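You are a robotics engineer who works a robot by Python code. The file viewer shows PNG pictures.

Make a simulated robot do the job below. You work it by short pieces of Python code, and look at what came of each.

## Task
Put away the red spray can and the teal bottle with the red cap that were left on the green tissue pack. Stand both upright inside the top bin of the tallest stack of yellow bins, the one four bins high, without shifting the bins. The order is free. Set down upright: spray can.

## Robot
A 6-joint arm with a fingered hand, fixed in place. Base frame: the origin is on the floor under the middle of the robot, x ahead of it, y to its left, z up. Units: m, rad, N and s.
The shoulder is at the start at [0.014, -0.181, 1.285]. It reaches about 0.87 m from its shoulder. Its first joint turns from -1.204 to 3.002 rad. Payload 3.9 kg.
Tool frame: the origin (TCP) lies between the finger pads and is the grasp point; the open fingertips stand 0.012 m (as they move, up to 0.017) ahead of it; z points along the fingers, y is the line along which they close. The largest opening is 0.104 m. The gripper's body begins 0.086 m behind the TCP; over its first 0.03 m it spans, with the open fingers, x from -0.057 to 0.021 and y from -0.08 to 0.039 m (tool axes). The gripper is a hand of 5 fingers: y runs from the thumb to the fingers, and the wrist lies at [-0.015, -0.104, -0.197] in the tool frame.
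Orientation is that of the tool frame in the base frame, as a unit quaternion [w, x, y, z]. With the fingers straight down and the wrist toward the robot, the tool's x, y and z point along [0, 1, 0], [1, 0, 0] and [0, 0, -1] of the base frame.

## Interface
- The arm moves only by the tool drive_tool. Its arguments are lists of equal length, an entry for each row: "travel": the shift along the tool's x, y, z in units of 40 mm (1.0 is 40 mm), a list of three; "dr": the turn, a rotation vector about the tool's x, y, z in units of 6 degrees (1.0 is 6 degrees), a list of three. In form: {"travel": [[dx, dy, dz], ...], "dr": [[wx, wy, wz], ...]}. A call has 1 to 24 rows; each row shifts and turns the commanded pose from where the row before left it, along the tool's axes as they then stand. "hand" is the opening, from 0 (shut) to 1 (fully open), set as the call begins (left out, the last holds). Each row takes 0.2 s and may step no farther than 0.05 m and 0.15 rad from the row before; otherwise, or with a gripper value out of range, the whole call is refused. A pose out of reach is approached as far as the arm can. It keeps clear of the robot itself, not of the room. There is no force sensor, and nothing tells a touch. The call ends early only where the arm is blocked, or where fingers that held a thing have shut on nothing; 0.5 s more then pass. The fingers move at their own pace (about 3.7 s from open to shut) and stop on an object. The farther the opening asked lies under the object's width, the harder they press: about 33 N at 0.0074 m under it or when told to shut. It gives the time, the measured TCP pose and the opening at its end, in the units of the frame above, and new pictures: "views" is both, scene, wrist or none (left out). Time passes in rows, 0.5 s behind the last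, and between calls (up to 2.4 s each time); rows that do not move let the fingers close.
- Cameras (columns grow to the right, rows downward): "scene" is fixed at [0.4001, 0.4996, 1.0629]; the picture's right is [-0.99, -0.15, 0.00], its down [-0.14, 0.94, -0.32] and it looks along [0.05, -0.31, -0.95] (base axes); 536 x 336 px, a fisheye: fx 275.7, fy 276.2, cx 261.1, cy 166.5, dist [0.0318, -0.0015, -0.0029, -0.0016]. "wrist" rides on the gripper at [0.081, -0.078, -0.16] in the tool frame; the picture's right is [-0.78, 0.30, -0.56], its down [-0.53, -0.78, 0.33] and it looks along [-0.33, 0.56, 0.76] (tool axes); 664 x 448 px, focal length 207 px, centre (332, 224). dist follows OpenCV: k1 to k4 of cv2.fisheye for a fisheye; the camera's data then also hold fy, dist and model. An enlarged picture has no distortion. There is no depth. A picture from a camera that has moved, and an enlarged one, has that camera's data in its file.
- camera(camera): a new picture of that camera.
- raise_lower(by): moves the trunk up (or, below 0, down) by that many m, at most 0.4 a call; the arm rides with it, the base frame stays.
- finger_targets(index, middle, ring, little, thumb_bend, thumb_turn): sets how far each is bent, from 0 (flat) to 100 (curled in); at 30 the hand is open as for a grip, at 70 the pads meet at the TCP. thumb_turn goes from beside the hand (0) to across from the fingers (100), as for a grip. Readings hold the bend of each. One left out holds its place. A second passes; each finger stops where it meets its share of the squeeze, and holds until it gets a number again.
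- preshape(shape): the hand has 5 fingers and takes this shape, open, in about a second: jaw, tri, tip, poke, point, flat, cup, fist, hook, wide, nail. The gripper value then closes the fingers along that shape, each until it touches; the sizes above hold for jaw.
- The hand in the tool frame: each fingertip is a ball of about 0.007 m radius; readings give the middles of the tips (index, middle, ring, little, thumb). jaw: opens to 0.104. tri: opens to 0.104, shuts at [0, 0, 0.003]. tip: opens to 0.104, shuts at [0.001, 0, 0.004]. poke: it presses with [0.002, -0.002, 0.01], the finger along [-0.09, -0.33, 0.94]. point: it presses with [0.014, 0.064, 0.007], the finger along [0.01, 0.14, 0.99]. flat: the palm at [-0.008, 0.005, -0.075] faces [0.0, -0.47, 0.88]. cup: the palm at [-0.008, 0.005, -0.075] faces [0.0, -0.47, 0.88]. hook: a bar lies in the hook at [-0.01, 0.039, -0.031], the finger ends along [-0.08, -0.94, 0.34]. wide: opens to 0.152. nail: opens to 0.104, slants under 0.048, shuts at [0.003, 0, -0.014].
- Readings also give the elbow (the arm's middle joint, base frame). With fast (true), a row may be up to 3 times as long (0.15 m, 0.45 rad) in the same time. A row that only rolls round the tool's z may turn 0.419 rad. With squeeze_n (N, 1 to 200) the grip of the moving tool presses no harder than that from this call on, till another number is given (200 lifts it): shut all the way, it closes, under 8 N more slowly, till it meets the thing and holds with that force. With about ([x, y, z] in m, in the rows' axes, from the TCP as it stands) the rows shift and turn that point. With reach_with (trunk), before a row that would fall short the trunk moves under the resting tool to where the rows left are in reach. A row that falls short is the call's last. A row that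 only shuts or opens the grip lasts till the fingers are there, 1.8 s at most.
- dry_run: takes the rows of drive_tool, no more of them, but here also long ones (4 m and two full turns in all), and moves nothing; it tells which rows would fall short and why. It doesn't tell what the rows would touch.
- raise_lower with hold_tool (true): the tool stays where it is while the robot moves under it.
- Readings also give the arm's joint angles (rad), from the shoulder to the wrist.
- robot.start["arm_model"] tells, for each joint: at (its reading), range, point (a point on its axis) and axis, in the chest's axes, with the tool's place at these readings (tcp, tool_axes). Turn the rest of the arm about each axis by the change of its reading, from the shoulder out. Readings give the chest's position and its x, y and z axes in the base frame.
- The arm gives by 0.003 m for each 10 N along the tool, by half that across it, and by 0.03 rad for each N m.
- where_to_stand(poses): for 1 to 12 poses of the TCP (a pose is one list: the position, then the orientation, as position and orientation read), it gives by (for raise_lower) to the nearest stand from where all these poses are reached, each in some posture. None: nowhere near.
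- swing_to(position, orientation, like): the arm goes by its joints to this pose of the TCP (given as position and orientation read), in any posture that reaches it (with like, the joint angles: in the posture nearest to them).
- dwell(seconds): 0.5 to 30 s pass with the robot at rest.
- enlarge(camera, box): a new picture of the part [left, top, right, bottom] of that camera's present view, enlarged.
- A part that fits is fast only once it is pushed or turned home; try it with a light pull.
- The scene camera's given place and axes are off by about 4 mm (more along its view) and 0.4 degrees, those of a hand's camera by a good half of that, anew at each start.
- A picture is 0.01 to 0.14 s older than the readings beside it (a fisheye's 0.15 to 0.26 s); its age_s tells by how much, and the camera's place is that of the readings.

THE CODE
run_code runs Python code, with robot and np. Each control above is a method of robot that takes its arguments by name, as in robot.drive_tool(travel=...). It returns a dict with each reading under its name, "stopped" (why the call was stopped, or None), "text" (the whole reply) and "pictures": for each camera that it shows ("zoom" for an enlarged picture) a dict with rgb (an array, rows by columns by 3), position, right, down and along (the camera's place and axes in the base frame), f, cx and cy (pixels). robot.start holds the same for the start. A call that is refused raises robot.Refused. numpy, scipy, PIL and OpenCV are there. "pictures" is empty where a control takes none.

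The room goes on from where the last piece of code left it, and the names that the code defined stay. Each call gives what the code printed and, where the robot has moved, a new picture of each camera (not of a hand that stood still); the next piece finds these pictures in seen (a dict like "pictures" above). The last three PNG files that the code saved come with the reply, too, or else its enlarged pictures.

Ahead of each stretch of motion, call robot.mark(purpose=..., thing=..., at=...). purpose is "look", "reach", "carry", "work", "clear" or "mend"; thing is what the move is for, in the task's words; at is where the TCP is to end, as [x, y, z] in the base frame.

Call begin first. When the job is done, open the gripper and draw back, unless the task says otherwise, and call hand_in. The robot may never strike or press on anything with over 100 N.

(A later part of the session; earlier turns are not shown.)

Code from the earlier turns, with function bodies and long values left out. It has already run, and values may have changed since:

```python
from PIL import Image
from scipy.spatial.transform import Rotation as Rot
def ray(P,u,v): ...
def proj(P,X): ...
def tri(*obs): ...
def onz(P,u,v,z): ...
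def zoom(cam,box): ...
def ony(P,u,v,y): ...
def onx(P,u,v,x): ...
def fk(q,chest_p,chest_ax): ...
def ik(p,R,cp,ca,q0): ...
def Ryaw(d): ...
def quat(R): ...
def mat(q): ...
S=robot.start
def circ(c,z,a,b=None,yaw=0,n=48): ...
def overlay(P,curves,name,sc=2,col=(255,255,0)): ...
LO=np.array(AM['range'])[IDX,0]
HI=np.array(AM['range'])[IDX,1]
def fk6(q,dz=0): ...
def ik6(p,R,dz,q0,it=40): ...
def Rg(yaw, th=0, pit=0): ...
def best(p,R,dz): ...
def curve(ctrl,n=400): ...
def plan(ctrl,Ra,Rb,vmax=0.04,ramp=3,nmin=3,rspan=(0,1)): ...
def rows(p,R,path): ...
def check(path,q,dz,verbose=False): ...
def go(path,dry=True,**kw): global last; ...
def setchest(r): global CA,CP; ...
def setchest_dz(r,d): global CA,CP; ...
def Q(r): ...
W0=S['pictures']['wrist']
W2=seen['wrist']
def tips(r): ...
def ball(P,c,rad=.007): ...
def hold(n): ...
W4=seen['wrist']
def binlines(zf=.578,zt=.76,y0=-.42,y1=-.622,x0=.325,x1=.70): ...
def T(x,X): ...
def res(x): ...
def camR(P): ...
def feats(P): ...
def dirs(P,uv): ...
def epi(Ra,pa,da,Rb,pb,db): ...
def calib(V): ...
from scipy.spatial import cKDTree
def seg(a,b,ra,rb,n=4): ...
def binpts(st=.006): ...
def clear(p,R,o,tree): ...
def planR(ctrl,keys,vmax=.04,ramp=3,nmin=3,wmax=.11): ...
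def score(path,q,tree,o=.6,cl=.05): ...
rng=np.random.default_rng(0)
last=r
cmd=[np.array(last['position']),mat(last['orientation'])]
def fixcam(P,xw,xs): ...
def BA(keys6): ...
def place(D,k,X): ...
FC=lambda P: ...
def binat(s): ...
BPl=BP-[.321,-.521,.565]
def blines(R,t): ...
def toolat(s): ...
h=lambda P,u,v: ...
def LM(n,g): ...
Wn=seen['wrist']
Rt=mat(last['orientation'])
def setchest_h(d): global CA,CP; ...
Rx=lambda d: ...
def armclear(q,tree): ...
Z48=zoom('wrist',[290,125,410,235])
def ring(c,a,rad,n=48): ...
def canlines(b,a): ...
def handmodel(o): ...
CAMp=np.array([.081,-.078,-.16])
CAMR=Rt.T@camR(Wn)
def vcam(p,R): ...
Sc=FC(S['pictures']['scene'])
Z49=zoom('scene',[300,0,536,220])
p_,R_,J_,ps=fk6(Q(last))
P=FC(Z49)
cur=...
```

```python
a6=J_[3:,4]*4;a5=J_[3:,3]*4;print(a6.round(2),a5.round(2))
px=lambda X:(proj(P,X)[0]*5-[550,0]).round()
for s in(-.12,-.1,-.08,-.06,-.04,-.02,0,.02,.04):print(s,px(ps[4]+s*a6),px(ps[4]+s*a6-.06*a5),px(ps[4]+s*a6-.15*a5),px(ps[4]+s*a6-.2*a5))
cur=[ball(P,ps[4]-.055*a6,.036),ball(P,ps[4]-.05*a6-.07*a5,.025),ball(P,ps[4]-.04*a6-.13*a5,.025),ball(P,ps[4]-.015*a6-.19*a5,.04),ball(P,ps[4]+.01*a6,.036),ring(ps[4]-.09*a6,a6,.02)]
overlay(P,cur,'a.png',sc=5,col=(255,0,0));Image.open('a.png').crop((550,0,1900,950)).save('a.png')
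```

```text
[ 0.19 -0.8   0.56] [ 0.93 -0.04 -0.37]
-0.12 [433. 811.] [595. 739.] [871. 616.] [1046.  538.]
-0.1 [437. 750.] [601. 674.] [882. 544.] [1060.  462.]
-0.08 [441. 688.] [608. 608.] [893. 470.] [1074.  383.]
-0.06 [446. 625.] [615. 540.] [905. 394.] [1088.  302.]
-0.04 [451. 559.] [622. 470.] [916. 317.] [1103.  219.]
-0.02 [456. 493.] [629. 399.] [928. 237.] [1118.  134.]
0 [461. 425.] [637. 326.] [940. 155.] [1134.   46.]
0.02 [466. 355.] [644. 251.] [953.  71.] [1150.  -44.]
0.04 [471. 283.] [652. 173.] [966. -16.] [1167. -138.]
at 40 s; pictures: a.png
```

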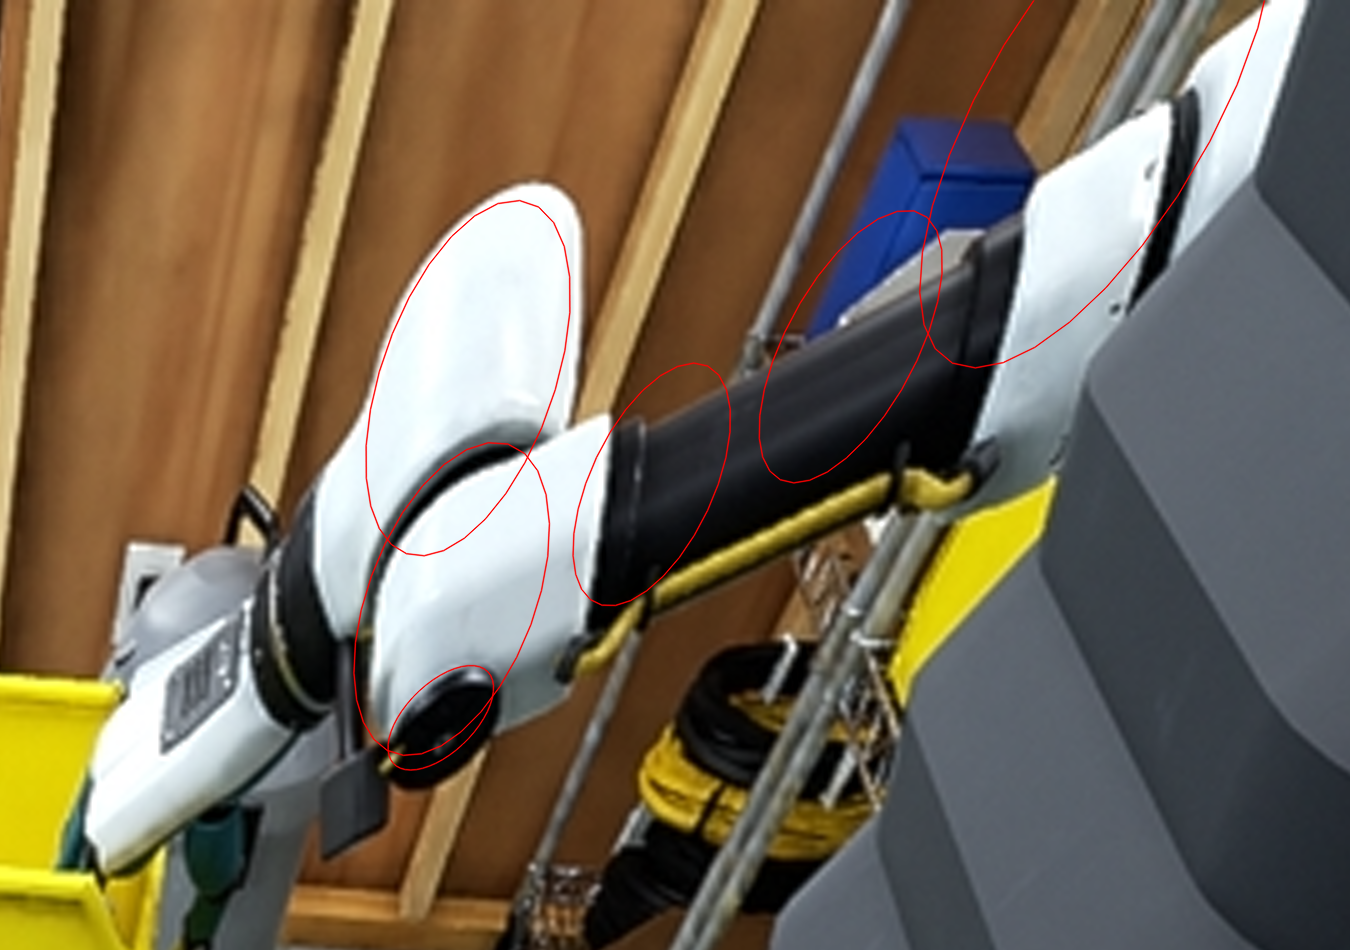

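```python
def armballs(q):
    p,R,J,ps=fk6(q);a6=J[3:,4]*4;a5=J[3:,3]*4;w=ps[4];B=[]
    for s,b,r_ in((.015,0,.039),(-.01,0,.038),(-.04,0,.038),(-.065,0,.039),(-.078,0,.03),(-.058,.035,.035),(-.056,.07,.032),(-.056,.10,.032),(-.056,.13,.032),(-.054,.16,.034),(-.045,.19,.045),(0,.2,.047),(0,.24,.05)):B.append(np.r_[w+s*a6-b*a5,r_])
    for t in np.linspace(0,1,5):B.append(np.r_[ps[2]*(1-t)+ps[1]*t,.065])
    return np.array(B)
def armclear(q,tree):
    B=armballs(q);return round(float((tree.query(B[:,:3])[0]-B[:,3]).min()),3)
BPw=Rot.from_euler('z',-.012).apply(BPl)+[.3175,-.5165,.5687];tree=cKDTree(BPw)
for th in(-20,-30,-38):
    for ph in(8,13,18):
        R=Rx(ph)@Rg(-90,th);p=np.array([.475,-.535,.602]);o=[]
        for d in(-.2,-.23,-.26):
            setchest_h(d);b=best(p,R,0);o.append((d,round(float(b[0]),3),b[1].round(1).tolist(),armclear(b[1],tree)) if b else None)
        print(th,ph,clear(p,R,.8,tree),o)
for th in(52,60,70):
  for x in(.57,.62):
    for yaw,y in((-85,-.535),(-75,-.52),(-60,-.505),(-45,-.485)):
        R=Rg(yaw,th);p=np.array([x,y,.683]);o=[]
        for d in(-.2,-.23,-.26):
            setchest_h(d);b=best(p,R,0);o.append((round(float(b[0]),3),b[1].round(1).tolist()[3:],armclear(b[1],tree)) if b else None)
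        print(th,x,yaw,clear(p,R,.8,tree),o)
setchest(last)
```

```text
-20 8 [0.007, 0.017] [(-0.2, 0.057, [0.8, 0.4, 0.7, -0.3, -1.6, 1.2], -0.028), (-0.23, 0.064, [0.8, 0.4, 0.9, -0.2, -1.7, 1.1], -0.029), (-0.26, 0.042, [0.7, 0.5, 1.1, -0.2, -1.8, 1.1], -0.03)]
-20 13 [0.003, 0.027] [(-0.2, 0.05, [0.8, 0.4, 0.7, -0.2, -1.6, 1.1], -0.02), (-0.23, 0.062, [0.8, 0.5, 0.9, -0.1, -1.7, 1.1], -0.02), (-0.26, 0.039, [0.8, 0.5, 1.0, -0.1, -1.8, 1.1], -0.023)]
-20 18 [-0.001, 0.02] [(-0.2, 0.041, [0.9, 0.5, 0.6, -0.1, -1.5, 1.1], -0.006), (-0.23, 0.059, [0.8, 0.5, 0.8, -0.0, -1.7, 1.1], -0.006), (-0.26, 0.038, [0.8, 0.5, 1.0, 0.0, -1.8, 1.1], -0.023)]
-30 8 [0.007, 0.007] [None, (-0.23, 0.044, [0.9, 0.4, 0.6, -0.4, -1.6, 1.1], -0.034), (-0.26, 0.046, [0.9, 0.4, 0.8, -0.3, -1.8, 1.0], -0.035)]
-30 13 [0.003, 0.024] [None, (-0.23, 0.036, [1.0, 0.4, 0.5, -0.3, -1.6, 1.0], -0.034), (-0.26, 0.045, [0.9, 0.4, 0.8, -0.3, -1.8, 1.0], -0.035)]
-30 18 [-0.001, 0.02] [None, (-0.23, 0.025, [1.1, 0.4, 0.4, -0.2, -1.6, 1.0], -0.022), (-0.26, 0.046, [1.0, 0.5, 0.7, -0.2, -1.8, 0.9], -0.022)]
-38 8 [0.006, -0.002] [None, None, (-0.26, 0.035, [1.1, 0.4, 0.5, -0.5, -1.7, 1.0], -0.034)]
-38 13 [0.002, 0.015] [None, None, (-0.26, 0.027, [1.1, 0.4, 0.4, -0.4, -1.7, 0.9], -0.037)]
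-38 18 [-0.002, 0.02] [None, None, (-0.26, 0.01, [1.2, 0.4, 0.2, -0.3, -1.6, 0.9], -0.027)]
52 0.57 -85 [0.015, 0.001] [(0.078, [-0.3, -0.7, 2.2], -0.036), (0.089, [-0.2, -0.8, 2.2], -0.036), (0.095, [-0.1, -0.9, 2.2], -0.036)]
52 0.57 -75 [0.02, 0.013] [(0.07, [-0.1, -0.6, 2.0], -0.034), (0.079, [-0.0, -0.7, 2.0], -0.035), (0.08, [0.0, -0.7, 2.1], -0.036)]
52 0.57 -60 [0.024, 0.035] [(0.056, [0.4, -0.4, 1.5], -0.022), (0.059, [0.3, -0.5, 1.7], -0.02), (0.057, [0.3, -0.5, 1.8], -0.014)]
52 0.57 -45 [0.022, 0.039] [(0.045, [1.0, -0.5, 0.9], 0.026), (0.045, [1.0, -0.4, 1.1], 0.019), (0.042, [0.9, -0.4, 1.2], 0.011)]
52 0.62 -85 [0.015, 0.0] [(0.072, [-0.3, -0.6, 2.1], -0.034), (0.085, [-0.2, -0.8, 2.0], -0.033), (0.096, [-0.2, -0.8, 2.0], -0.032)]
52 0.62 -75 [0.021, 0.012] [(0.069, [-0.1, -0.6, 1.8], -0.037), (0.081, [-0.0, -0.7, 1.8], -0.037), (0.09, [0.0, -0.7, 1.8], -0.038)]
52 0.62 -60 [0.025, 0.035] [(0.058, [0.4, -0.5, 1.3], -0.012), (0.066, [0.4, -0.6, 1.4], -0.016), (0.071, [0.4, -0.6, 1.5], -0.02)]
52 0.62 -45 [0.022, 0.04] [(0.05, [1.0, -0.6, 0.7], 0.035), (0.055, [1.0, -0.6, 0.9], 0.028), (0.057, [1.0, -0.6, 1.0], 0.022)]
60 0.57 -85 [0.015, -0.011] [(0.053, [-0.5, -0.5, 2.5], -0.035), (0.066, [-0.4, -0.6, 2.4], -0.034), (0.076, [-0.3, -0.7, 2.4], -0.034)]
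60 0.57 -75 [0.021, 0.007] [(0.041, [-0.3, -0.4, 2.3], -0.029), (0.054, [-0.2, -0.5, 2.3], -0.029), (0.061, [-0.2, -0.5, 2.3], -0.027)]
60 0.57 -60 [0.025, 0.025] [(0.036, [0.4, -0.3, 1.6], -0.017), (0.04, [0.3, -0.3, 1.8], -0.012), (0.039, [0.2, -0.3, 2.0], -0.014)]
60 0.57 -45 [0.022, 0.029] [(0.031, [1.4, -0.3, 0.7], 0.025), (0.03, [1.2, -0.3, 0.9], 0.026), (0.028, [1.1, -0.3, 1.1], 0.016)]
60 0.62 -85 [0.015, -0.012] [(0.047, [-0.5, -0.5, 2.4], -0.035), (0.062, [-0.4, -0.6, 2.3], -0.036), (0.076, [-0.3, -0.7, 2.2], -0.035)]
60 0.62 -75 [0.021, 0.007] [(0.042, [-0.2, -0.4, 2.1], -0.037), (0.057, [-0.1, -0.5, 2.0], -0.036), (0.069, [-0.1, -0.6, 2.0], -0.036)]
60 0.62 -60 [0.025, 0.035] [(0.041, [0.6, -0.3, 1.3], -0.02), (0.048, [0.5, -0.4, 1.4], -0.02), (0.053, [0.4, -0.4, 1.6], -0.018)]
60 0.62 -45 [0.021, 0.039] [(0.038, [1.4, -0.5, 0.5], 0.03), (0.041, [1.2, -0.5, 0.7], 0.028), (0.043, [1.2, -0.5, 0.9], 0.026)]
70 0.57 -85 [0.015, -0.011] [None, (0.011, [-0.8, -0.4, 2.9], -0.032), (0.032, [-0.6, -0.5, 2.8], -0.03)]
70 0.57 -75 [0.022, 0.001] [None, None, (0.014, [-0.7, -0.3, 2.9], -0.024)]
70 0.57 -60 [0.027, -0.004] [(0.015, [0.6, -0.1, 1.5], -0.016), (0.009, [0.1, -0.0, 2.0], -0.03), None]
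70 0.57 -45 [0.022, 0.004] [(0.029, [2.1, -0.4, 0.0], -0.001), (0.021, [2.0, -0.3, 0.2], -0.0), (0.012, [2.0, -0.2, 0.4], 0.001)]
70 0.62 -85 [0.016, -0.012] [None, (0.031, [-0.8, -0.4, 2.8], -0.028), (0.044, [-0.6, -0.5, 2.6], -0.033)]
70 0.62 -75 [0.022, 0.009] [None, (0.011, [-0.8, -0.2, 2.8], -0.021), (0.029, [-0.4, -0.3, 2.5], -0.019)]
70 0.62 -60 [0.027, 0.036] [(0.021, [0.9, -0.2, 1.0], -0.01), (0.026, [0.7, -0.2, 1.4], -0.015), (0.031, [0.5, -0.2, 1.6], -0.014)]
70 0.62 -45 [0.021, 0.03] [(0.033, [1.9, -0.5, 0.1], 0.028), (0.031, [1.8, -0.4, 0.3], 0.025), (0.029, [1.6, -0.4, 0.6], 0.022)]
at 40 s; pictures: none, as the robot has not moved
```

```python
from scipy.optimize import minimize
Rz=lambda d:Rot.from_euler('z',d,degrees=True).as_matrix()
treeW=cKDTree(BPw[(BPw[:,2]>.58)])
def evalpose(p,R,d,q0,o=.8):
    setchest_h(d);q,n,sv,sg=ik6(np.array(p),R,0,q0,30)
    c=clear(np.array(p),R,o,treeW)+[armclear(q,treeW)]
    m=min((q-LO).min(),(HI-q).min())
    return min(c)-10*max(0,n-5e-4)-max(0,.03-sv)*2-max(0,.1-m)*.3,c,q,sv
def rsearch(f,v,st,lo,hi,n=350):
    v=np.array(v,float);b=f(v)
    for i in range(n):
        v2=np.clip(v+rng.normal(0,1,len(v))*st*(1-.8*i/n),lo,hi);b2=f(v2)
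        if b2[0]>=b[0]:v,b=v2,b2
    return v,b
for th in(60,70,80,90):
  for phm in(12,18):
    f=lambda v:evalpose([v[0],v[1],.603],Rz(v[3])@Rx(v[2])@Rg(-90,th-90),v[4],[.8,.5,.9,-.1,-1.7,1.1])
    v,b=rsearch(f,[.475,-.535,phm,0,-.23],np.array([.01,.005,2,4,.015]),[.465,-.56,0,-30,-.3],[.58,-.5,phm,30,-.1])
    print('pick',th,v.round(3),b[1],b[2].round(2),round(b[3],3))
  f=lambda v:evalpose([v[0],v[1],.688],Rg(v[2],th),v[3],[.4,.9,1.1,1.6,-.5,.4])
  v,b=rsearch(f,[.62,-.49,-45,-.23],np.array([.01,.005,3,.015]),[.58,-.56,-70,-.3],[.64,-.47,-20,-.1])
  print('   place',th,v.round(3),b[1],b[2].round(2),round(b[3],3))
setchest(last)
```

```text
pick 60 [ 0.472 -0.529 11.543 13.1   -0.189] [0.011, -0.01, -0.022] [ 0.86  0.36  0.55 -0.36 -1.46  0.93] 0.04
pick 60 [ 0.468 -0.552 17.411 -1.881 -0.247] [-0.007, 0.004, -0.005] [ 1.02  0.47  0.53 -0.2  -1.68  0.96] 0.034
   place 60 [  0.612  -0.496 -50.189  -0.182] [0.03, 0.033, 0.035] [ 0.35  0.69  1.21  1.2  -0.39  0.66] 0.034
pick 70 [  0.474  -0.541  11.985 -30.     -0.245] [0.003, 0.013, 0.003] [ 1.    0.48  0.59 -0.09 -1.8   1.52] 0.037
pick 70 [  0.475  -0.527  18.    -29.958  -0.232] [0.014, 0.021, 0.014] [ 0.98  0.49  0.61  0.02 -1.79  1.51] 0.036
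   place 70 [  0.609  -0.497 -48.441  -0.175] [0.031, 0.031, 0.031] [ 0.42  0.73  0.98  1.99 -0.44 -0.03] 0.03
pick 80 [ 0.508 -0.5   11.921  0.124 -0.152] [0.025, 0.003, 0.001] [ 0.83  0.34  0.52 -0.22 -1.3   1.33] 0.037
pick 80 [  0.474  -0.532  17.896 -30.     -0.176] [0.012, 0.021, 0.012] [ 0.85  0.47  0.57  0.04 -1.54  1.65] 0.034
   place 80 [  0.621  -0.502 -57.364  -0.177] [0.032, 0.037, 0.033] [ 0.47  0.7   0.8   2.55 -0.41 -0.48] 0.034
pick 90 [  0.47   -0.5    11.784 -25.2    -0.172] [0.03, 0.003, 0.003] [ 0.55  0.41  1.06 -0.05 -1.62  1.82] 0.084
pick 90 [ 0.481 -0.536 17.916 -1.84  -0.152] [0.008, 0.023, 0.007] [ 0.6   0.49  0.85  0.11 -1.32  1.36] 0.063
   place 90 [  0.64   -0.479 -47.531  -0.219] [0.014, 0.04, 0.012] [ 0.64  0.7   0.62  2.58 -0.73 -0.47] 0.03
at 40 s; pictures: none, as the robot has not moved
```

```python
for th in(70,76,82):
  for psi in(0,-15,-30):
    for ph in(14,19,24):
        bb=None
        for d in(-.12,-.14,-.16,-.18,-.2,-.22,-.24):
            for y in(-.505,-.515,-.525,-.535):
                b=evalpose([.475,y,.603],Rz(psi)@Rx(ph)@Rg(-90,th-90),d,[.8,.5,.9,-.1,-1.7,1.2],o=.76)
                if bb is None or b[0]>bb[0][0]:bb=(b,d,y)
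        print(th,psi,ph,bb[1:],bb[0][1],bb[0][2].round(2),round(bb[0][3],3))
setchest(last)
```

```text
70 0 14 (-0.16, -0.505) [0.033, 0.009, -0.01] [ 0.85  0.36  0.49 -0.22 -1.42  1.2 ] 0.032
70 0 19 (-0.2, -0.535) [0.003, 0.019, -0.002] [ 0.88  0.46  0.61 -0.07 -1.55  1.07] 0.04
70 0 24 (-0.2, -0.525) [0.01, 0.022, 0.008] [ 0.91  0.47  0.58  0.   -1.57  1.03] 0.035
70 -15 14 (-0.22, -0.535) [0.009, 0.023, -0.009] [ 0.92  0.46  0.64 -0.11 -1.68  1.32] 0.042
70 -15 19 (-0.22, -0.535) [0.007, 0.017, 0.008] [ 0.94  0.48  0.6  -0.02 -1.67  1.28] 0.037
70 -15 24 (-0.22, -0.525) [0.016, 0.022, 0.019] [ 0.93  0.5   0.63  0.07 -1.7   1.25] 0.037
70 -30 14 (-0.24, -0.535) [0.009, 0.017, 0.005] [ 1.    0.48  0.59 -0.05 -1.79  1.52] 0.036
70 -30 19 (-0.22, -0.525) [0.017, 0.022, 0.016] [ 1.    0.48  0.51  0.02 -1.72  1.51] 0.027
70 -30 24 (-0.22, -0.515) [0.025, 0.028, 0.025] [ 0.94  0.51  0.63  0.14 -1.77  1.5 ] 0.035
76 0 14 (-0.14, -0.505) [0.033, 0.012, -0.006] [ 0.77  0.36  0.55 -0.17 -1.34  1.27] 0.038
76 0 19 (-0.18, -0.535) [0.004, 0.019, 0.004] [ 0.79  0.47  0.68 -0.   -1.48  1.14] 0.046
76 0 24 (-0.18, -0.525) [0.011, 0.023, 0.015] [ 0.82  0.48  0.65  0.08 -1.5   1.1 ] 0.041
76 -15 14 (-0.18, -0.535) [0.01, 0.024, -0.005] [ 0.86  0.44  0.55 -0.1  -1.5   1.41] 0.035
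76 -15 19 (-0.2, -0.535) [0.008, 0.018, 0.01] [ 0.83  0.49  0.71  0.04 -1.62  1.36] 0.046
76 -15 24 (-0.18, -0.515) [0.026, 0.033, 0.016] [ 0.83  0.47  0.64  0.11 -1.56  1.35] 0.038
76 -30 14 (-0.2, -0.535) [0.01, 0.02, 0.003] [ 0.93  0.46  0.54 -0.05 -1.63  1.62] 0.033
76 -30 19 (-0.2, -0.525) [0.018, 0.025, 0.014] [ 0.87  0.48  0.66  0.07 -1.68  1.6 ] 0.041
76 -30 24 (-0.18, -0.515) [0.027, 0.03, 0.024] [ 0.88  0.48  0.56  0.14 -1.59  1.58] 0.03
82 0 14 (-0.12, -0.505) [0.033, 0.015, -0.003] [ 0.7   0.36  0.58 -0.13 -1.24  1.34] 0.042
82 0 19 (-0.14, -0.535) [0.005, 0.02, 0.008] [ 0.79  0.45  0.51  0.01 -1.25  1.21] 0.03
82 0 24 (-0.14, -0.515) [0.022, 0.034, 0.014] [ 0.77  0.45  0.56  0.1  -1.31  1.18] 0.034
82 -15 14 (-0.14, -0.505) [0.034, 0.019, -0.003] [ 0.73  0.38  0.63 -0.1  -1.41  1.55] 0.045
82 -15 19 (-0.16, -0.535) [0.008, 0.019, 0.011] [ 0.78  0.47  0.61  0.04 -1.42  1.44] 0.039
82 -15 24 (-0.16, -0.515) [0.026, 0.034, 0.017] [ 0.73  0.48  0.72  0.15 -1.48  1.44] 0.046
82 -30 14 (-0.18, -0.535) [0.012, 0.023, 0.001] [ 0.81  0.45  0.66 -0.02 -1.57  1.71] 0.043
82 -30 19 (-0.16, -0.525) [0.02, 0.028, 0.011] [ 0.82  0.45  0.56  0.05 -1.48  1.69] 0.033
82 -30 24 (-0.16, -0.515) [0.028, 0.033, 0.02] [ 0.76  0.48  0.67  0.17 -1.52  1.67] 0.041
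at 40 s; pictures: none, as the robot has not moved
```

```python
def full(path,q,o,tr=None,v=False):
    tr=tr or treeW;out=[]
    for p,R in path:
        q2,n,sv,sg=ik6(p,R,0,q);c=clear(p,R,o,tr)+[armclear(q2,tr)];out.append([-n,sv,min((q2-LO).min(),(HI-q2).min()),-np.abs(q2-q).max()]+c);q=q2
        if v:print(p.round(3),q.round(2),round(sv,3),c)
    print('n',len(path),'-err,sv,marg,-dq,fing,hand,arm',np.min(out,0).round(3));return q
Rq=Rx(3)@Rg(-90,-10)
setchest(last)
pA=planR([cmd[0],cmd[0]+[0,0,.11],[.36,-.535,.84],[.40,-.535,.835]],[cmd[1],Rg(-8,-30,-7),Rg(-55,-22,-5),Rq],wmax=.13)
q=full(pA,Q(last),.3)
for d in(-.11,-.18):
    setchest_h(d);q=full([(np.array([.40,-.535,.835+d+.04]),Rq)],q,.1,v=True)
q=full([(np.array([.395,-.546,.64]),Rq),(np.array([.395,-.465,.66]),Rx(22)@Rg(-90,-10))],q,.1,v=True)
setchest(last)
robot.mark(purpose='mend',thing='red spray can',at=[.395,-.546,.64])
r=go(pA)
if r and not r['stopped']:
    r=robot.preshape(shape='point');last=r;print(r['text'])
    Z50=zoom('wrist',[150,170,480,448]);overlay(FC(Z50),canlines([.367,-.588,.605],[1,-.012,0])+blines(Rz(-.7),np.array([.3175,-.5165,.5687])),'a.png',col=(0,0,255))
```

```text
n 17 -err,sv,marg,-dq,fing,hand,arm [-0.     0.068  0.216 -0.159  0.009  0.033  0.115]
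[ 0.4   -0.535  0.765] [ 0.31  0.58  1.5  -0.05 -1.82  1.34] 0.087 [0.044, 0.084, 0.131]
n 1 -err,sv,marg,-dq,fing,hand,arm [-0.     0.087  0.186 -0.083  0.044  0.084  0.131]
[ 0.4   -0.535  0.695] [ 0.3   0.63  1.59  0.01 -1.85  1.38] 0.081 [0.029, 0.044, 0.062]
n 1 -err,sv,marg,-dq,fing,hand,arm [-0.     0.081  0.16  -0.084  0.029  0.044  0.062]
[ 0.395 -0.546  0.64 ] [ 0.27  0.58  1.44 -0.03 -1.68  1.39] 0.091 [0.018, 0.03, 0.006]
[ 0.395 -0.465  0.66 ] [ 0.26  0.64  1.65  0.37 -1.89  1.46] 0.075 [0.02, 0.028, 0.066]
n 2 -err,sv,marg,-dq,fing,hand,arm [-0.     0.075  0.117 -0.404  0.018  0.028  0.006]
t: 44.3
position: [0.3998, -0.5342, 0.837]
orientation: [-0.029, 0.996, 0.002, -0.088]
finger_gap: 0.0329
shape: jaw
bend: [59.0, 58.0, 58.0, 58.0, 57.0, 100.0]
fingertips: [[0.0061, 0.022, 0.0039], [-0.0113, 0.0233, 0.0046], [-0.0281, 0.0239, 0.0002], [-0.0426, 0.0242, -0.0131], [-0.0003, -0.0243, 0.0026]]
joint angles: [0.314, 0.541, 0.0, 1.44, -0.096, -1.81, 1.309]
elbow: [0.127, -0.3522, 0.9805]
joints allow a turn about the tool's z of: [0.698, -2.793]
trunk travel left (down, up): [-0.348, 0.109]
chest position: [-0.021, -0.0042, 1.2454]
chest axes: [[0.9994, 0.0001, -0.0333], [0.0, 1.0, 0.0035], [0.0333, -0.0035, 0.9994]]
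stopped None err [-0.0002  0.0008  0.002 ] [ 0.33  0.1  -0.06]
t: 45.9
position: [0.3998, -0.5343, 0.8372]
orientation: [-0.029, 0.996, 0.002, -0.088]
finger_gap: 0.0
shape: point
bend: [26.0, 97.0, 98.0, 96.0, 99.0, 57.0]
fingertips: [[0.0138, 0.0666, -0.0018], [-0.0101, -0.0086, -0.0522], [-0.0244, -0.0108, -0.059], [-0.0371, -0.0103, -0.0604], [0.0197, 0.0345, -0.0274]]
joint angles: [0.314, 0.543, 0.0, 1.44, -0.096, -1.81, 1.309]
elbow: [0.127, -0.3522, 0.9805]
trunk travel left (down, up): [-0.348, 0.109]
chest position: [-0.0209, -0.0041, 1.2454]
chest axes: [[0.9994, 0.0001, -0.0333], [0.0, 1.0, 0.0034], [0.0333, -0.0034, 0.9994]]
at 46 s; pictures: scene, wrist, a.png
```

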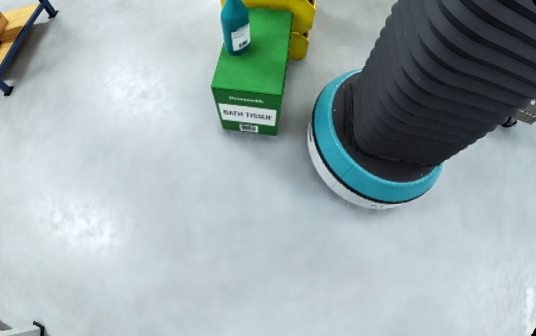

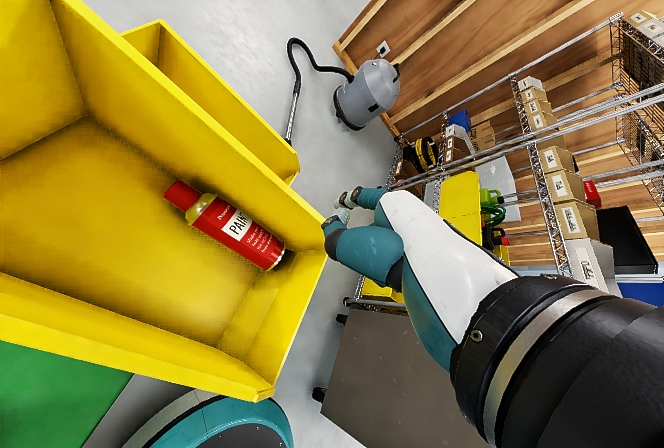

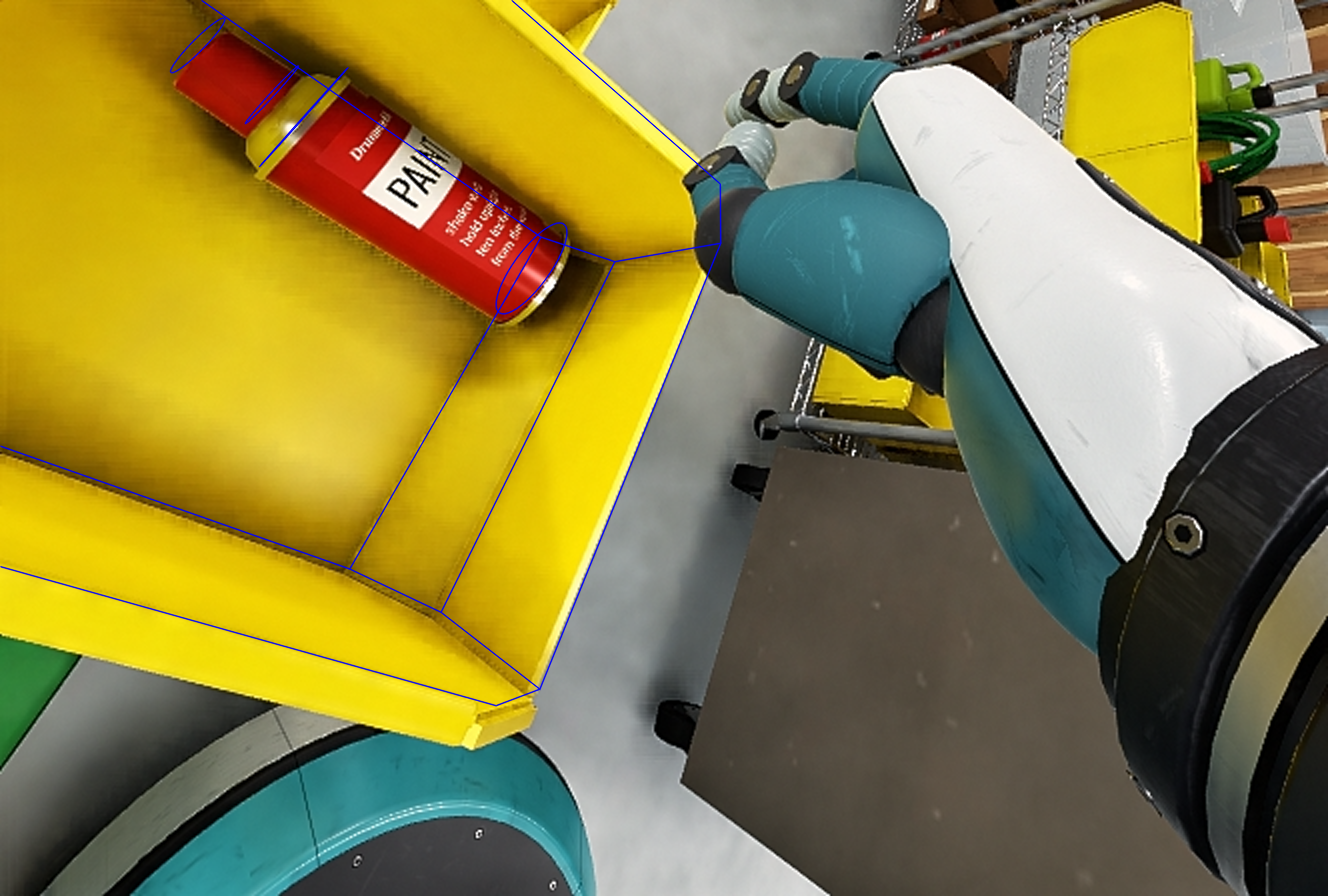

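```python
TIP=np.array([.0138,.0655,-.001])
Z51=zoom('wrist',[150,170,310,280])
overlay(FC(Z51),canlines([.361,-.585,.606],[1,-.012,0])+blines(Rz(-.7),np.array([.3175,-.5165,.5687])),'a.png',col=(0,0,255))
overlay(FC(Z48),canlines([.361,-.585,.606],[1,-.012,0]),'b.png',sc=1,col=(0,0,255))
for d in(-.06,-.09,-.12,-.15,-.18):
    for ph,th in((3,-10),(3,0),(6,-5)):
        R=Rx(ph)@Rg(-90,th);b=evalpose(np.array([.40,-.608,.638])-R@TIP,R,d,Q(last),o=.1);print(d,ph,th,b[1],b[2].round(2),round(b[3],3))
setchest(last)
```

```text
-0.06 3 -10 [0.017, 0.022, 0.01] [ 0.36  0.4   0.84 -0.24 -1.26  1.45] 0.071
-0.06 3 0 [0.008, 0.006, 0.009] [ 0.21  0.43  1.02 -0.18 -1.17  1.57] 0.091
-0.06 6 -5 [0.013, 0.014, 0.019] [ 0.29  0.44  0.96 -0.13 -1.24  1.47] 0.082
-0.09 3 -10 [0.017, 0.022, 0.01] [ 0.31  0.44  1.05 -0.19 -1.39  1.42] 0.087
-0.09 3 0 [0.008, 0.006, 0.008] [ 0.17  0.48  1.2  -0.12 -1.29  1.56] 0.101
-0.09 6 -5 [0.013, 0.014, 0.019] [ 0.24  0.49  1.15 -0.07 -1.36  1.46] 0.093
-0.12 3 -10 [0.017, 0.022, 0.01] [ 0.27  0.49  1.22 -0.13 -1.5   1.41] 0.095
-0.12 3 0 [0.008, 0.006, 0.008] [ 0.13  0.53  1.36 -0.06 -1.39  1.56] 0.103
-0.12 6 -5 [0.013, 0.014, 0.019] [ 0.2   0.54  1.31 -0.01 -1.47  1.46] 0.097
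-0.15 3 -10 [0.017, 0.022, 0.01] [ 0.25  0.54  1.36 -0.08 -1.61  1.41] 0.095
-0.15 3 0 [0.008, 0.006, 0.009] [ 0.11  0.6   1.5   0.01 -1.49  1.58] 0.096
-0.15 6 -5 [0.013, 0.014, 0.019] [ 0.18  0.6   1.45  0.06 -1.57  1.48] 0.092
-0.18 3 -10 [0.017, 0.022, 0.01] [ 0.23  0.6   1.49 -0.01 -1.7   1.41] 0.089
-0.18 3 0 [0.008, 0.006, 0.008] [ 0.08  0.68  1.62  0.08 -1.57  1.61] 0.084
-0.18 6 -5 [0.013, 0.014, 0.019] [ 0.16  0.68  1.57  0.13 -1.65  1.51] 0.082
at 46 s; pictures: a.png, b.png
```

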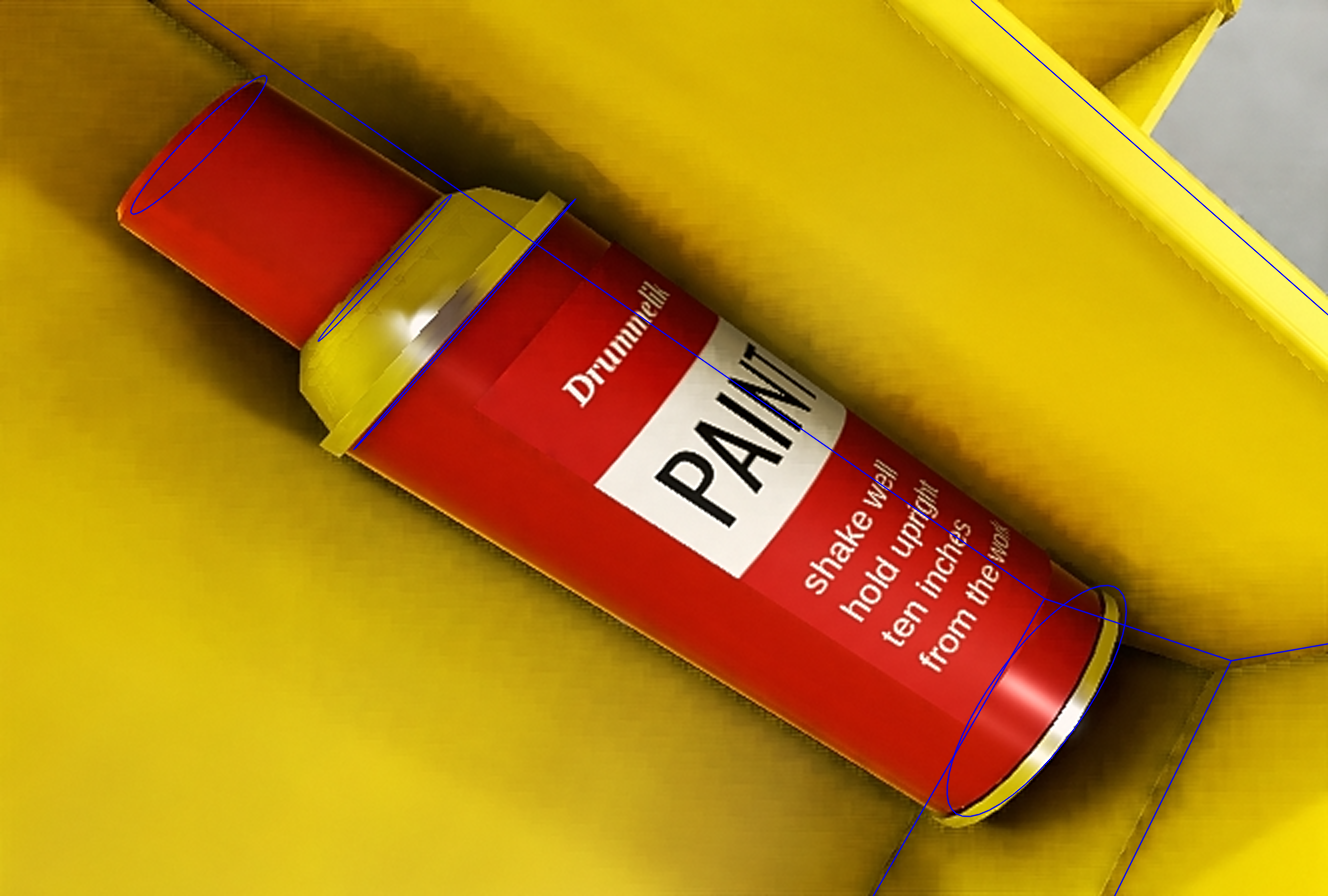

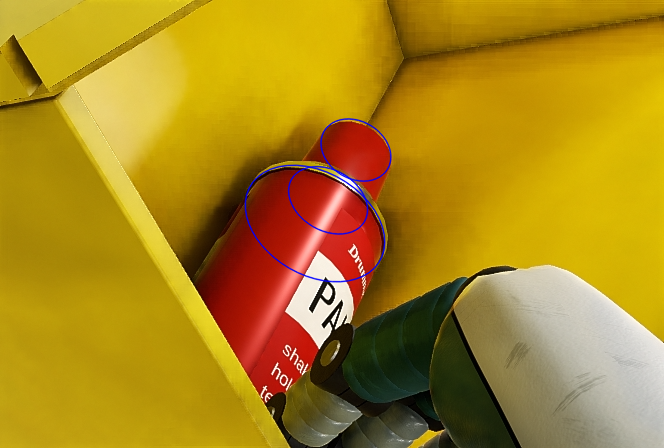

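```python
Rq=Rx(6)@Rg(-90,-10)
r=go(plan([cmd[0],np.array([.405,-.592,.80])-Rq@TIP],cmd[1],Rq,vmax=.02,ramp=1))
r=robot.raise_lower(by=-0.135);last=r;print(r['text'])
cmd=[np.array(last['position']),mat(last['orientation'])];setchest(last)
BL=blines(Rz(-.7),np.array([.3175,-.5165,.5687]))
Z52=zoom('wrist',[180,120,440,310]);P=FC(Z52)
overlay(P,canlines([.362,-.585,.606],[1,-.012,0])+BL+[ball(P,c) for c in tips(last)[[0,4]]],'a.png',col=(0,0,255));print(tips(last))
```

```text
t: 46.9
position: [0.3908, -0.5238, 0.8097]
orientation: [-0.051, 0.995, 0.004, -0.086]
finger_gap: 0.0
shape: point
bend: [28.0, 100.0, 100.0, 100.0, 99.0, 87.0]
fingertips: [[0.0137, 0.0629, 0.0], [-0.0099, -0.0068, -0.0585], [-0.0245, -0.01, -0.062], [-0.0371, -0.0097, -0.0675], [0.0179, 0.0317, -0.0278]]
joint angles: [0.271, 0.534, 0.0, 1.436, -0.047, -1.775, 1.34]
elbow: [0.1139, -0.3506, 0.9758]
joints allow a turn about the tool's z of: [1.222, -2.618]
trunk travel left (down, up): [-0.348, 0.109]
chest position: [-0.021, -0.0041, 1.2454]
chest axes: [[0.9994, 0.0001, -0.0333], [0.0, 1.0, 0.0035], [0.0333, -0.0035, 0.9994]]
stopped None err [-0.0004  0.0032  0.0014] [-0.14 -0.12 -0.06]
t: 49.2
position: [0.3893, -0.525, 0.6751]
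orientation: [-0.052, 0.995, 0.004, -0.084]
finger_gap: 0.0
shape: point
bend: [28.0, 100.0, 100.0, 100.0, 99.0, 87.0]
fingertips: [[0.0137, 0.0629, 0.0], [-0.0099, -0.0068, -0.0585], [-0.0245, -0.01, -0.062], [-0.0371, -0.0097, -0.0675], [0.0179, 0.0317, -0.0278]]
joint angles: [0.25, 0.63, 0.0, 1.611, 0.072, -1.826, 1.422]
elbow: [0.1089, -0.3731, 0.838]
trunk travel left (down, up): [-0.213, 0.244]
chest position: [0.0121, -0.0035, 1.1071]
chest axes: [[0.9876, 0.0005, -0.1569], [0.0, 1.0, 0.0034], [0.1569, -0.0034, 0.9876]]
[[ 0.40275737 -0.58732898  0.66626269]
 [ 0.38935048 -0.52441779  0.73481732]
 [ 0.37554614 -0.52183891  0.74101729]
 [ 0.36404601 -0.52291324  0.74848005]
 [ 0.41158171 -0.55908723  0.69606965]]
at 49 s; pictures: scene, wrist, a.png
```

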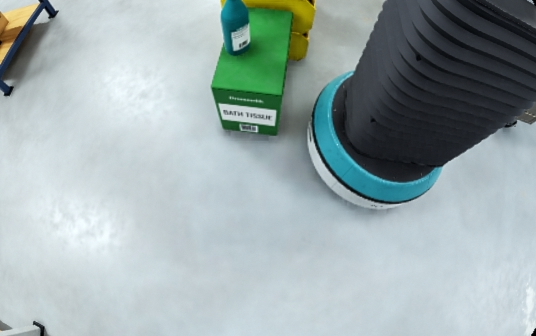

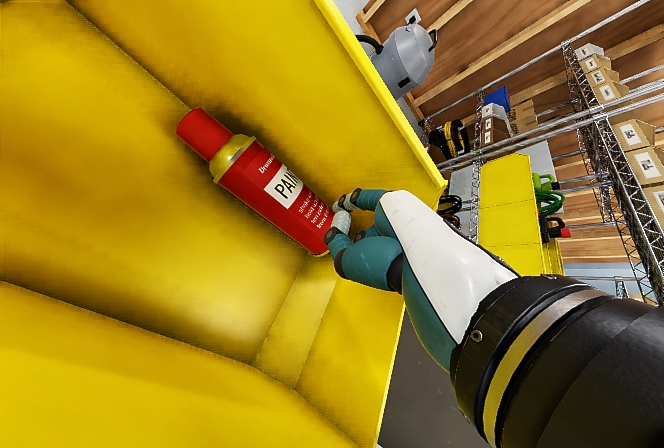

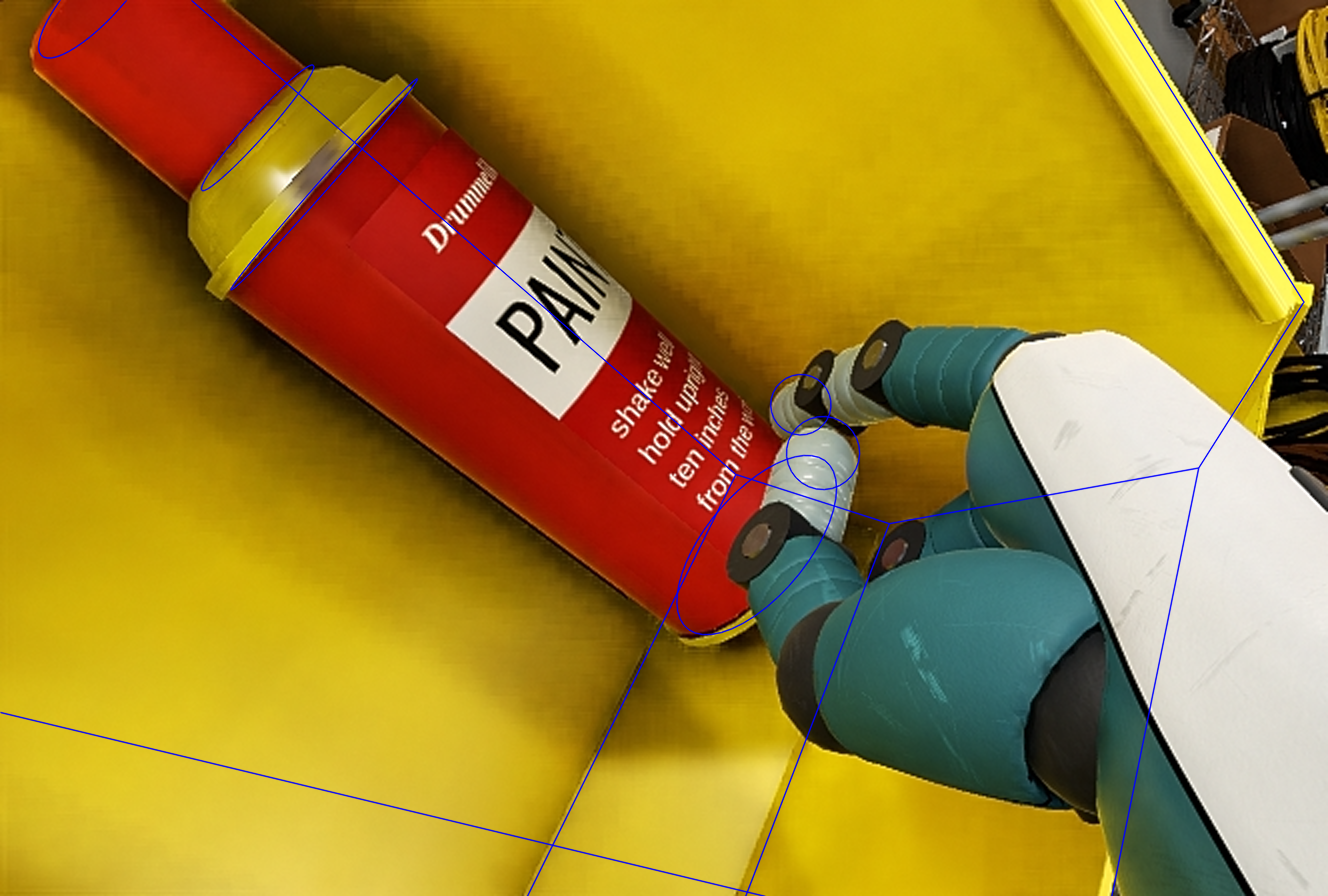

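```python
TIP=np.array([.0137,.0632,0])
def tp(y,z,ph,x=.403):
    R=Rx(ph)@Rg(-90,-10);return np.array([x,y,z])-R@TIP,R
a=tp(-.6055,.640,6)
pth=plan([cmd[0],tp(-.6055,.655,6)[0],a[0]],cmd[1],a[1],vmax=.009,ramp=2);full(pth,Q(last),.1)
r=go(pth);print(tips(last)[0])
Z53=zoom('wrist',[150,70,480,310]);P=FC(Z53)
overlay(P,canlines([.362,-.585,.606],[1,-.012,0])+BL+[ball(P,c) for c in tips(last)[[0,4]]],'a.png',col=(0,0,255))
```

```text
n 6 -err,sv,marg,-dq,fing,hand,arm [-0.     0.08   0.203 -0.033  0.018  0.026  0.022]
t: 50.8
position: [0.3904, -0.5422, 0.65]
orientation: [-0.054, 0.994, 0.004, -0.09]
finger_gap: 0.0
shape: point
bend: [28.0, 100.0, 100.0, 100.0, 99.0, 87.0]
fingertips: [[0.0137, 0.0629, 0.0], [-0.0099, -0.0068, -0.0585], [-0.0245, -0.01, -0.062], [-0.0371, -0.0097, -0.0675], [0.0179, 0.0317, -0.0278]]
joint angles: [0.267, 0.618, 0.0, 1.492, 0.056, -1.73, 1.4]
elbow: [0.1123, -0.3735, 0.8347]
joints allow a turn about the tool's z of: [1.222, -2.618]
trunk travel left (down, up): [-0.213, 0.244]
chest position: [0.0125, -0.0037, 1.1071]
chest axes: [[0.9876, 0.0006, -0.1572], [0.0, 1.0, 0.0036], [0.1572, -0.0035, 0.9876]]
stopped None err [0.0009 0.0007 0.001 ] [ 0.21  0.35 -0.06]
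[ 0.4037661  -0.60448848  0.64074836]
at 51 s; pictures: scene, wrist, a.png
```

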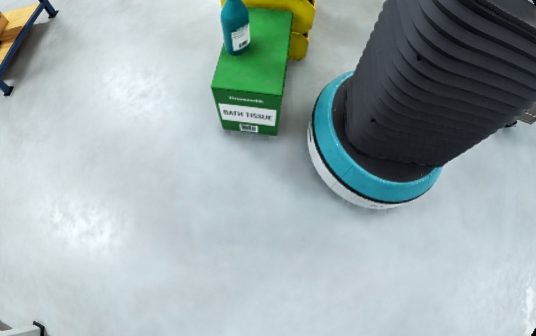

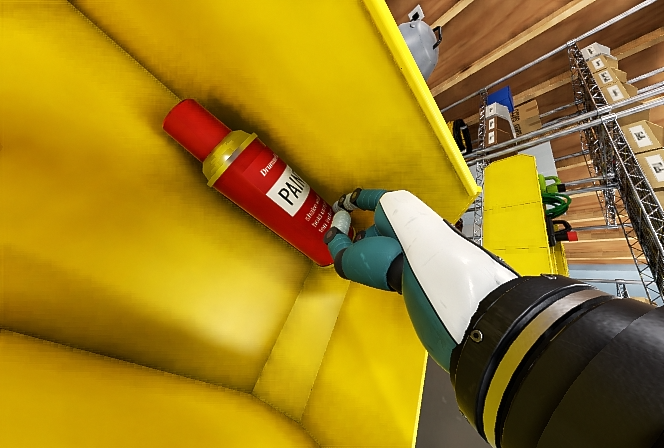

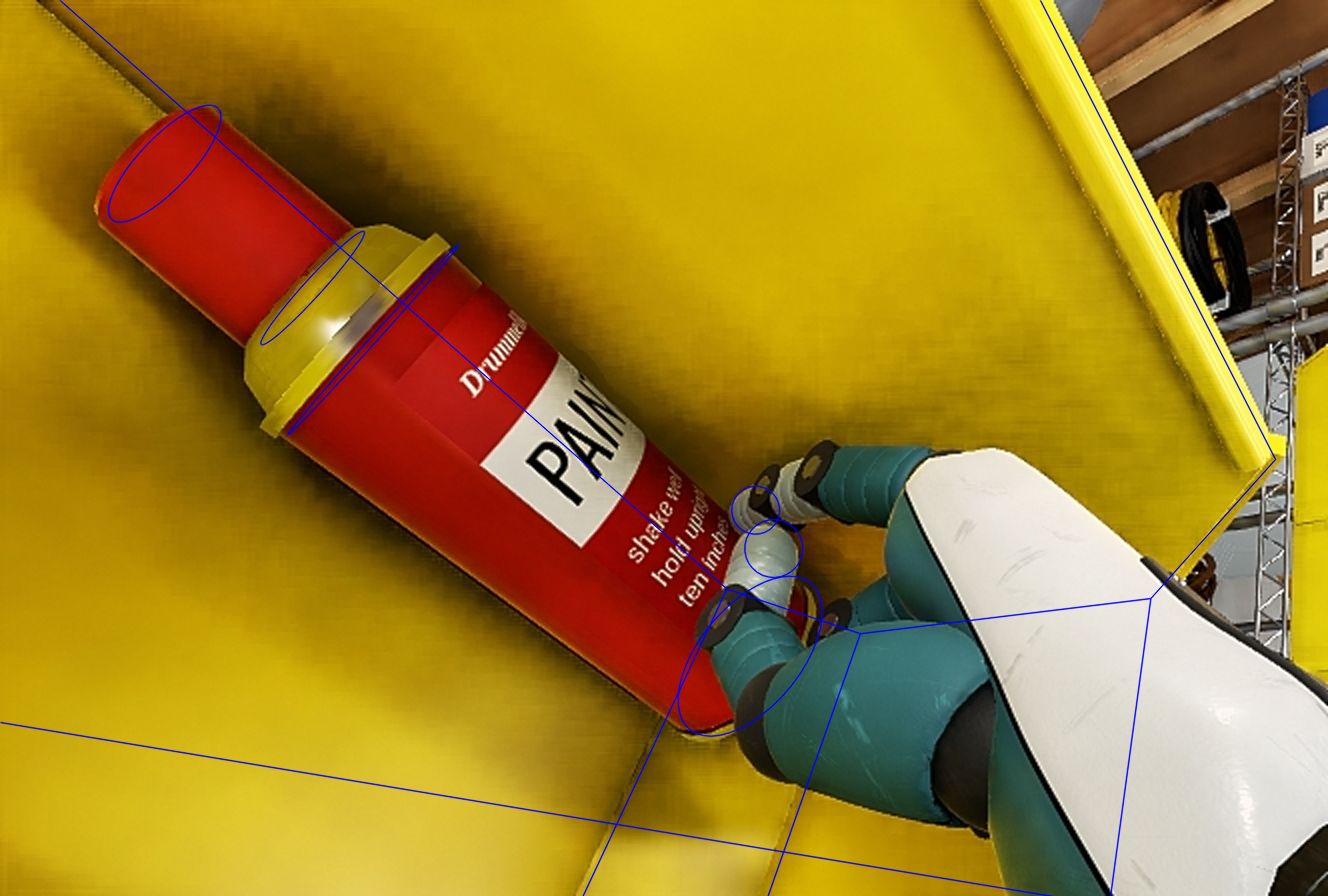

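```python
pth=[tp(y,z,ph) for y,z,ph in((-.6045,.6385,6.2),(-.602,.638,6.7),(-.598,.638,7.5),(-.594,.638,8.3),(-.590,.6383,9),(-.586,.6386,9.8),(-.582,.639,10.6),(-.578,.6392,11.4),(-.576,.6393,11.8))]
full(pth,Q(last),.1)
r=go(pth);print(tips(last)[0])
Z54=zoom('wrist',[150,50,480,310]);P=FC(Z54)
overlay(P,canlines([.363,-.570,.606],[1,-.012,0])+BL+[ball(P,c) for c in tips(last)[[0,4]]],'a.png',col=(0,0,255))
```

```text
n 9 -err,sv,marg,-dq,fing,hand,arm [-0.     0.081  0.224 -0.023  0.019  0.026  0.021]
t: 52.8
position: [0.3915, -0.5145, 0.6565]
orientation: [-0.095, 0.992, 0.01, -0.086]
finger_gap: 0.0959
shape: point
bend: [29.0, 100.0, 100.0, 100.0, 99.0, 87.0]
fingertips: [[0.0137, 0.0614, -0.0006], [-0.0099, -0.0068, -0.0585], [-0.0245, -0.01, -0.062], [-0.0371, -0.0097, -0.0675], [0.0179, 0.0317, -0.0278]]
joint angles: [0.258, 0.625, 0.0, 1.574, 0.154, -1.801, 1.419]
elbow: [0.1097, -0.3783, 0.839]
joints allow a turn about the tool's z of: [0.524, -2.618]
trunk travel left (down, up): [-0.213, 0.244]
chest position: [0.0121, -0.003, 1.1072]
chest axes: [[0.9876, 0.0005, -0.1568], [-0.0001, 1.0, 0.0029], [0.1568, -0.0029, 0.9876]]
stopped None err [0.002  0.0001 0.0019] [-0.84 -0.11  0.18]
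[ 0.40531296 -0.57439672  0.64309869]
at 53 s; pictures: scene, wrist, a.png
```

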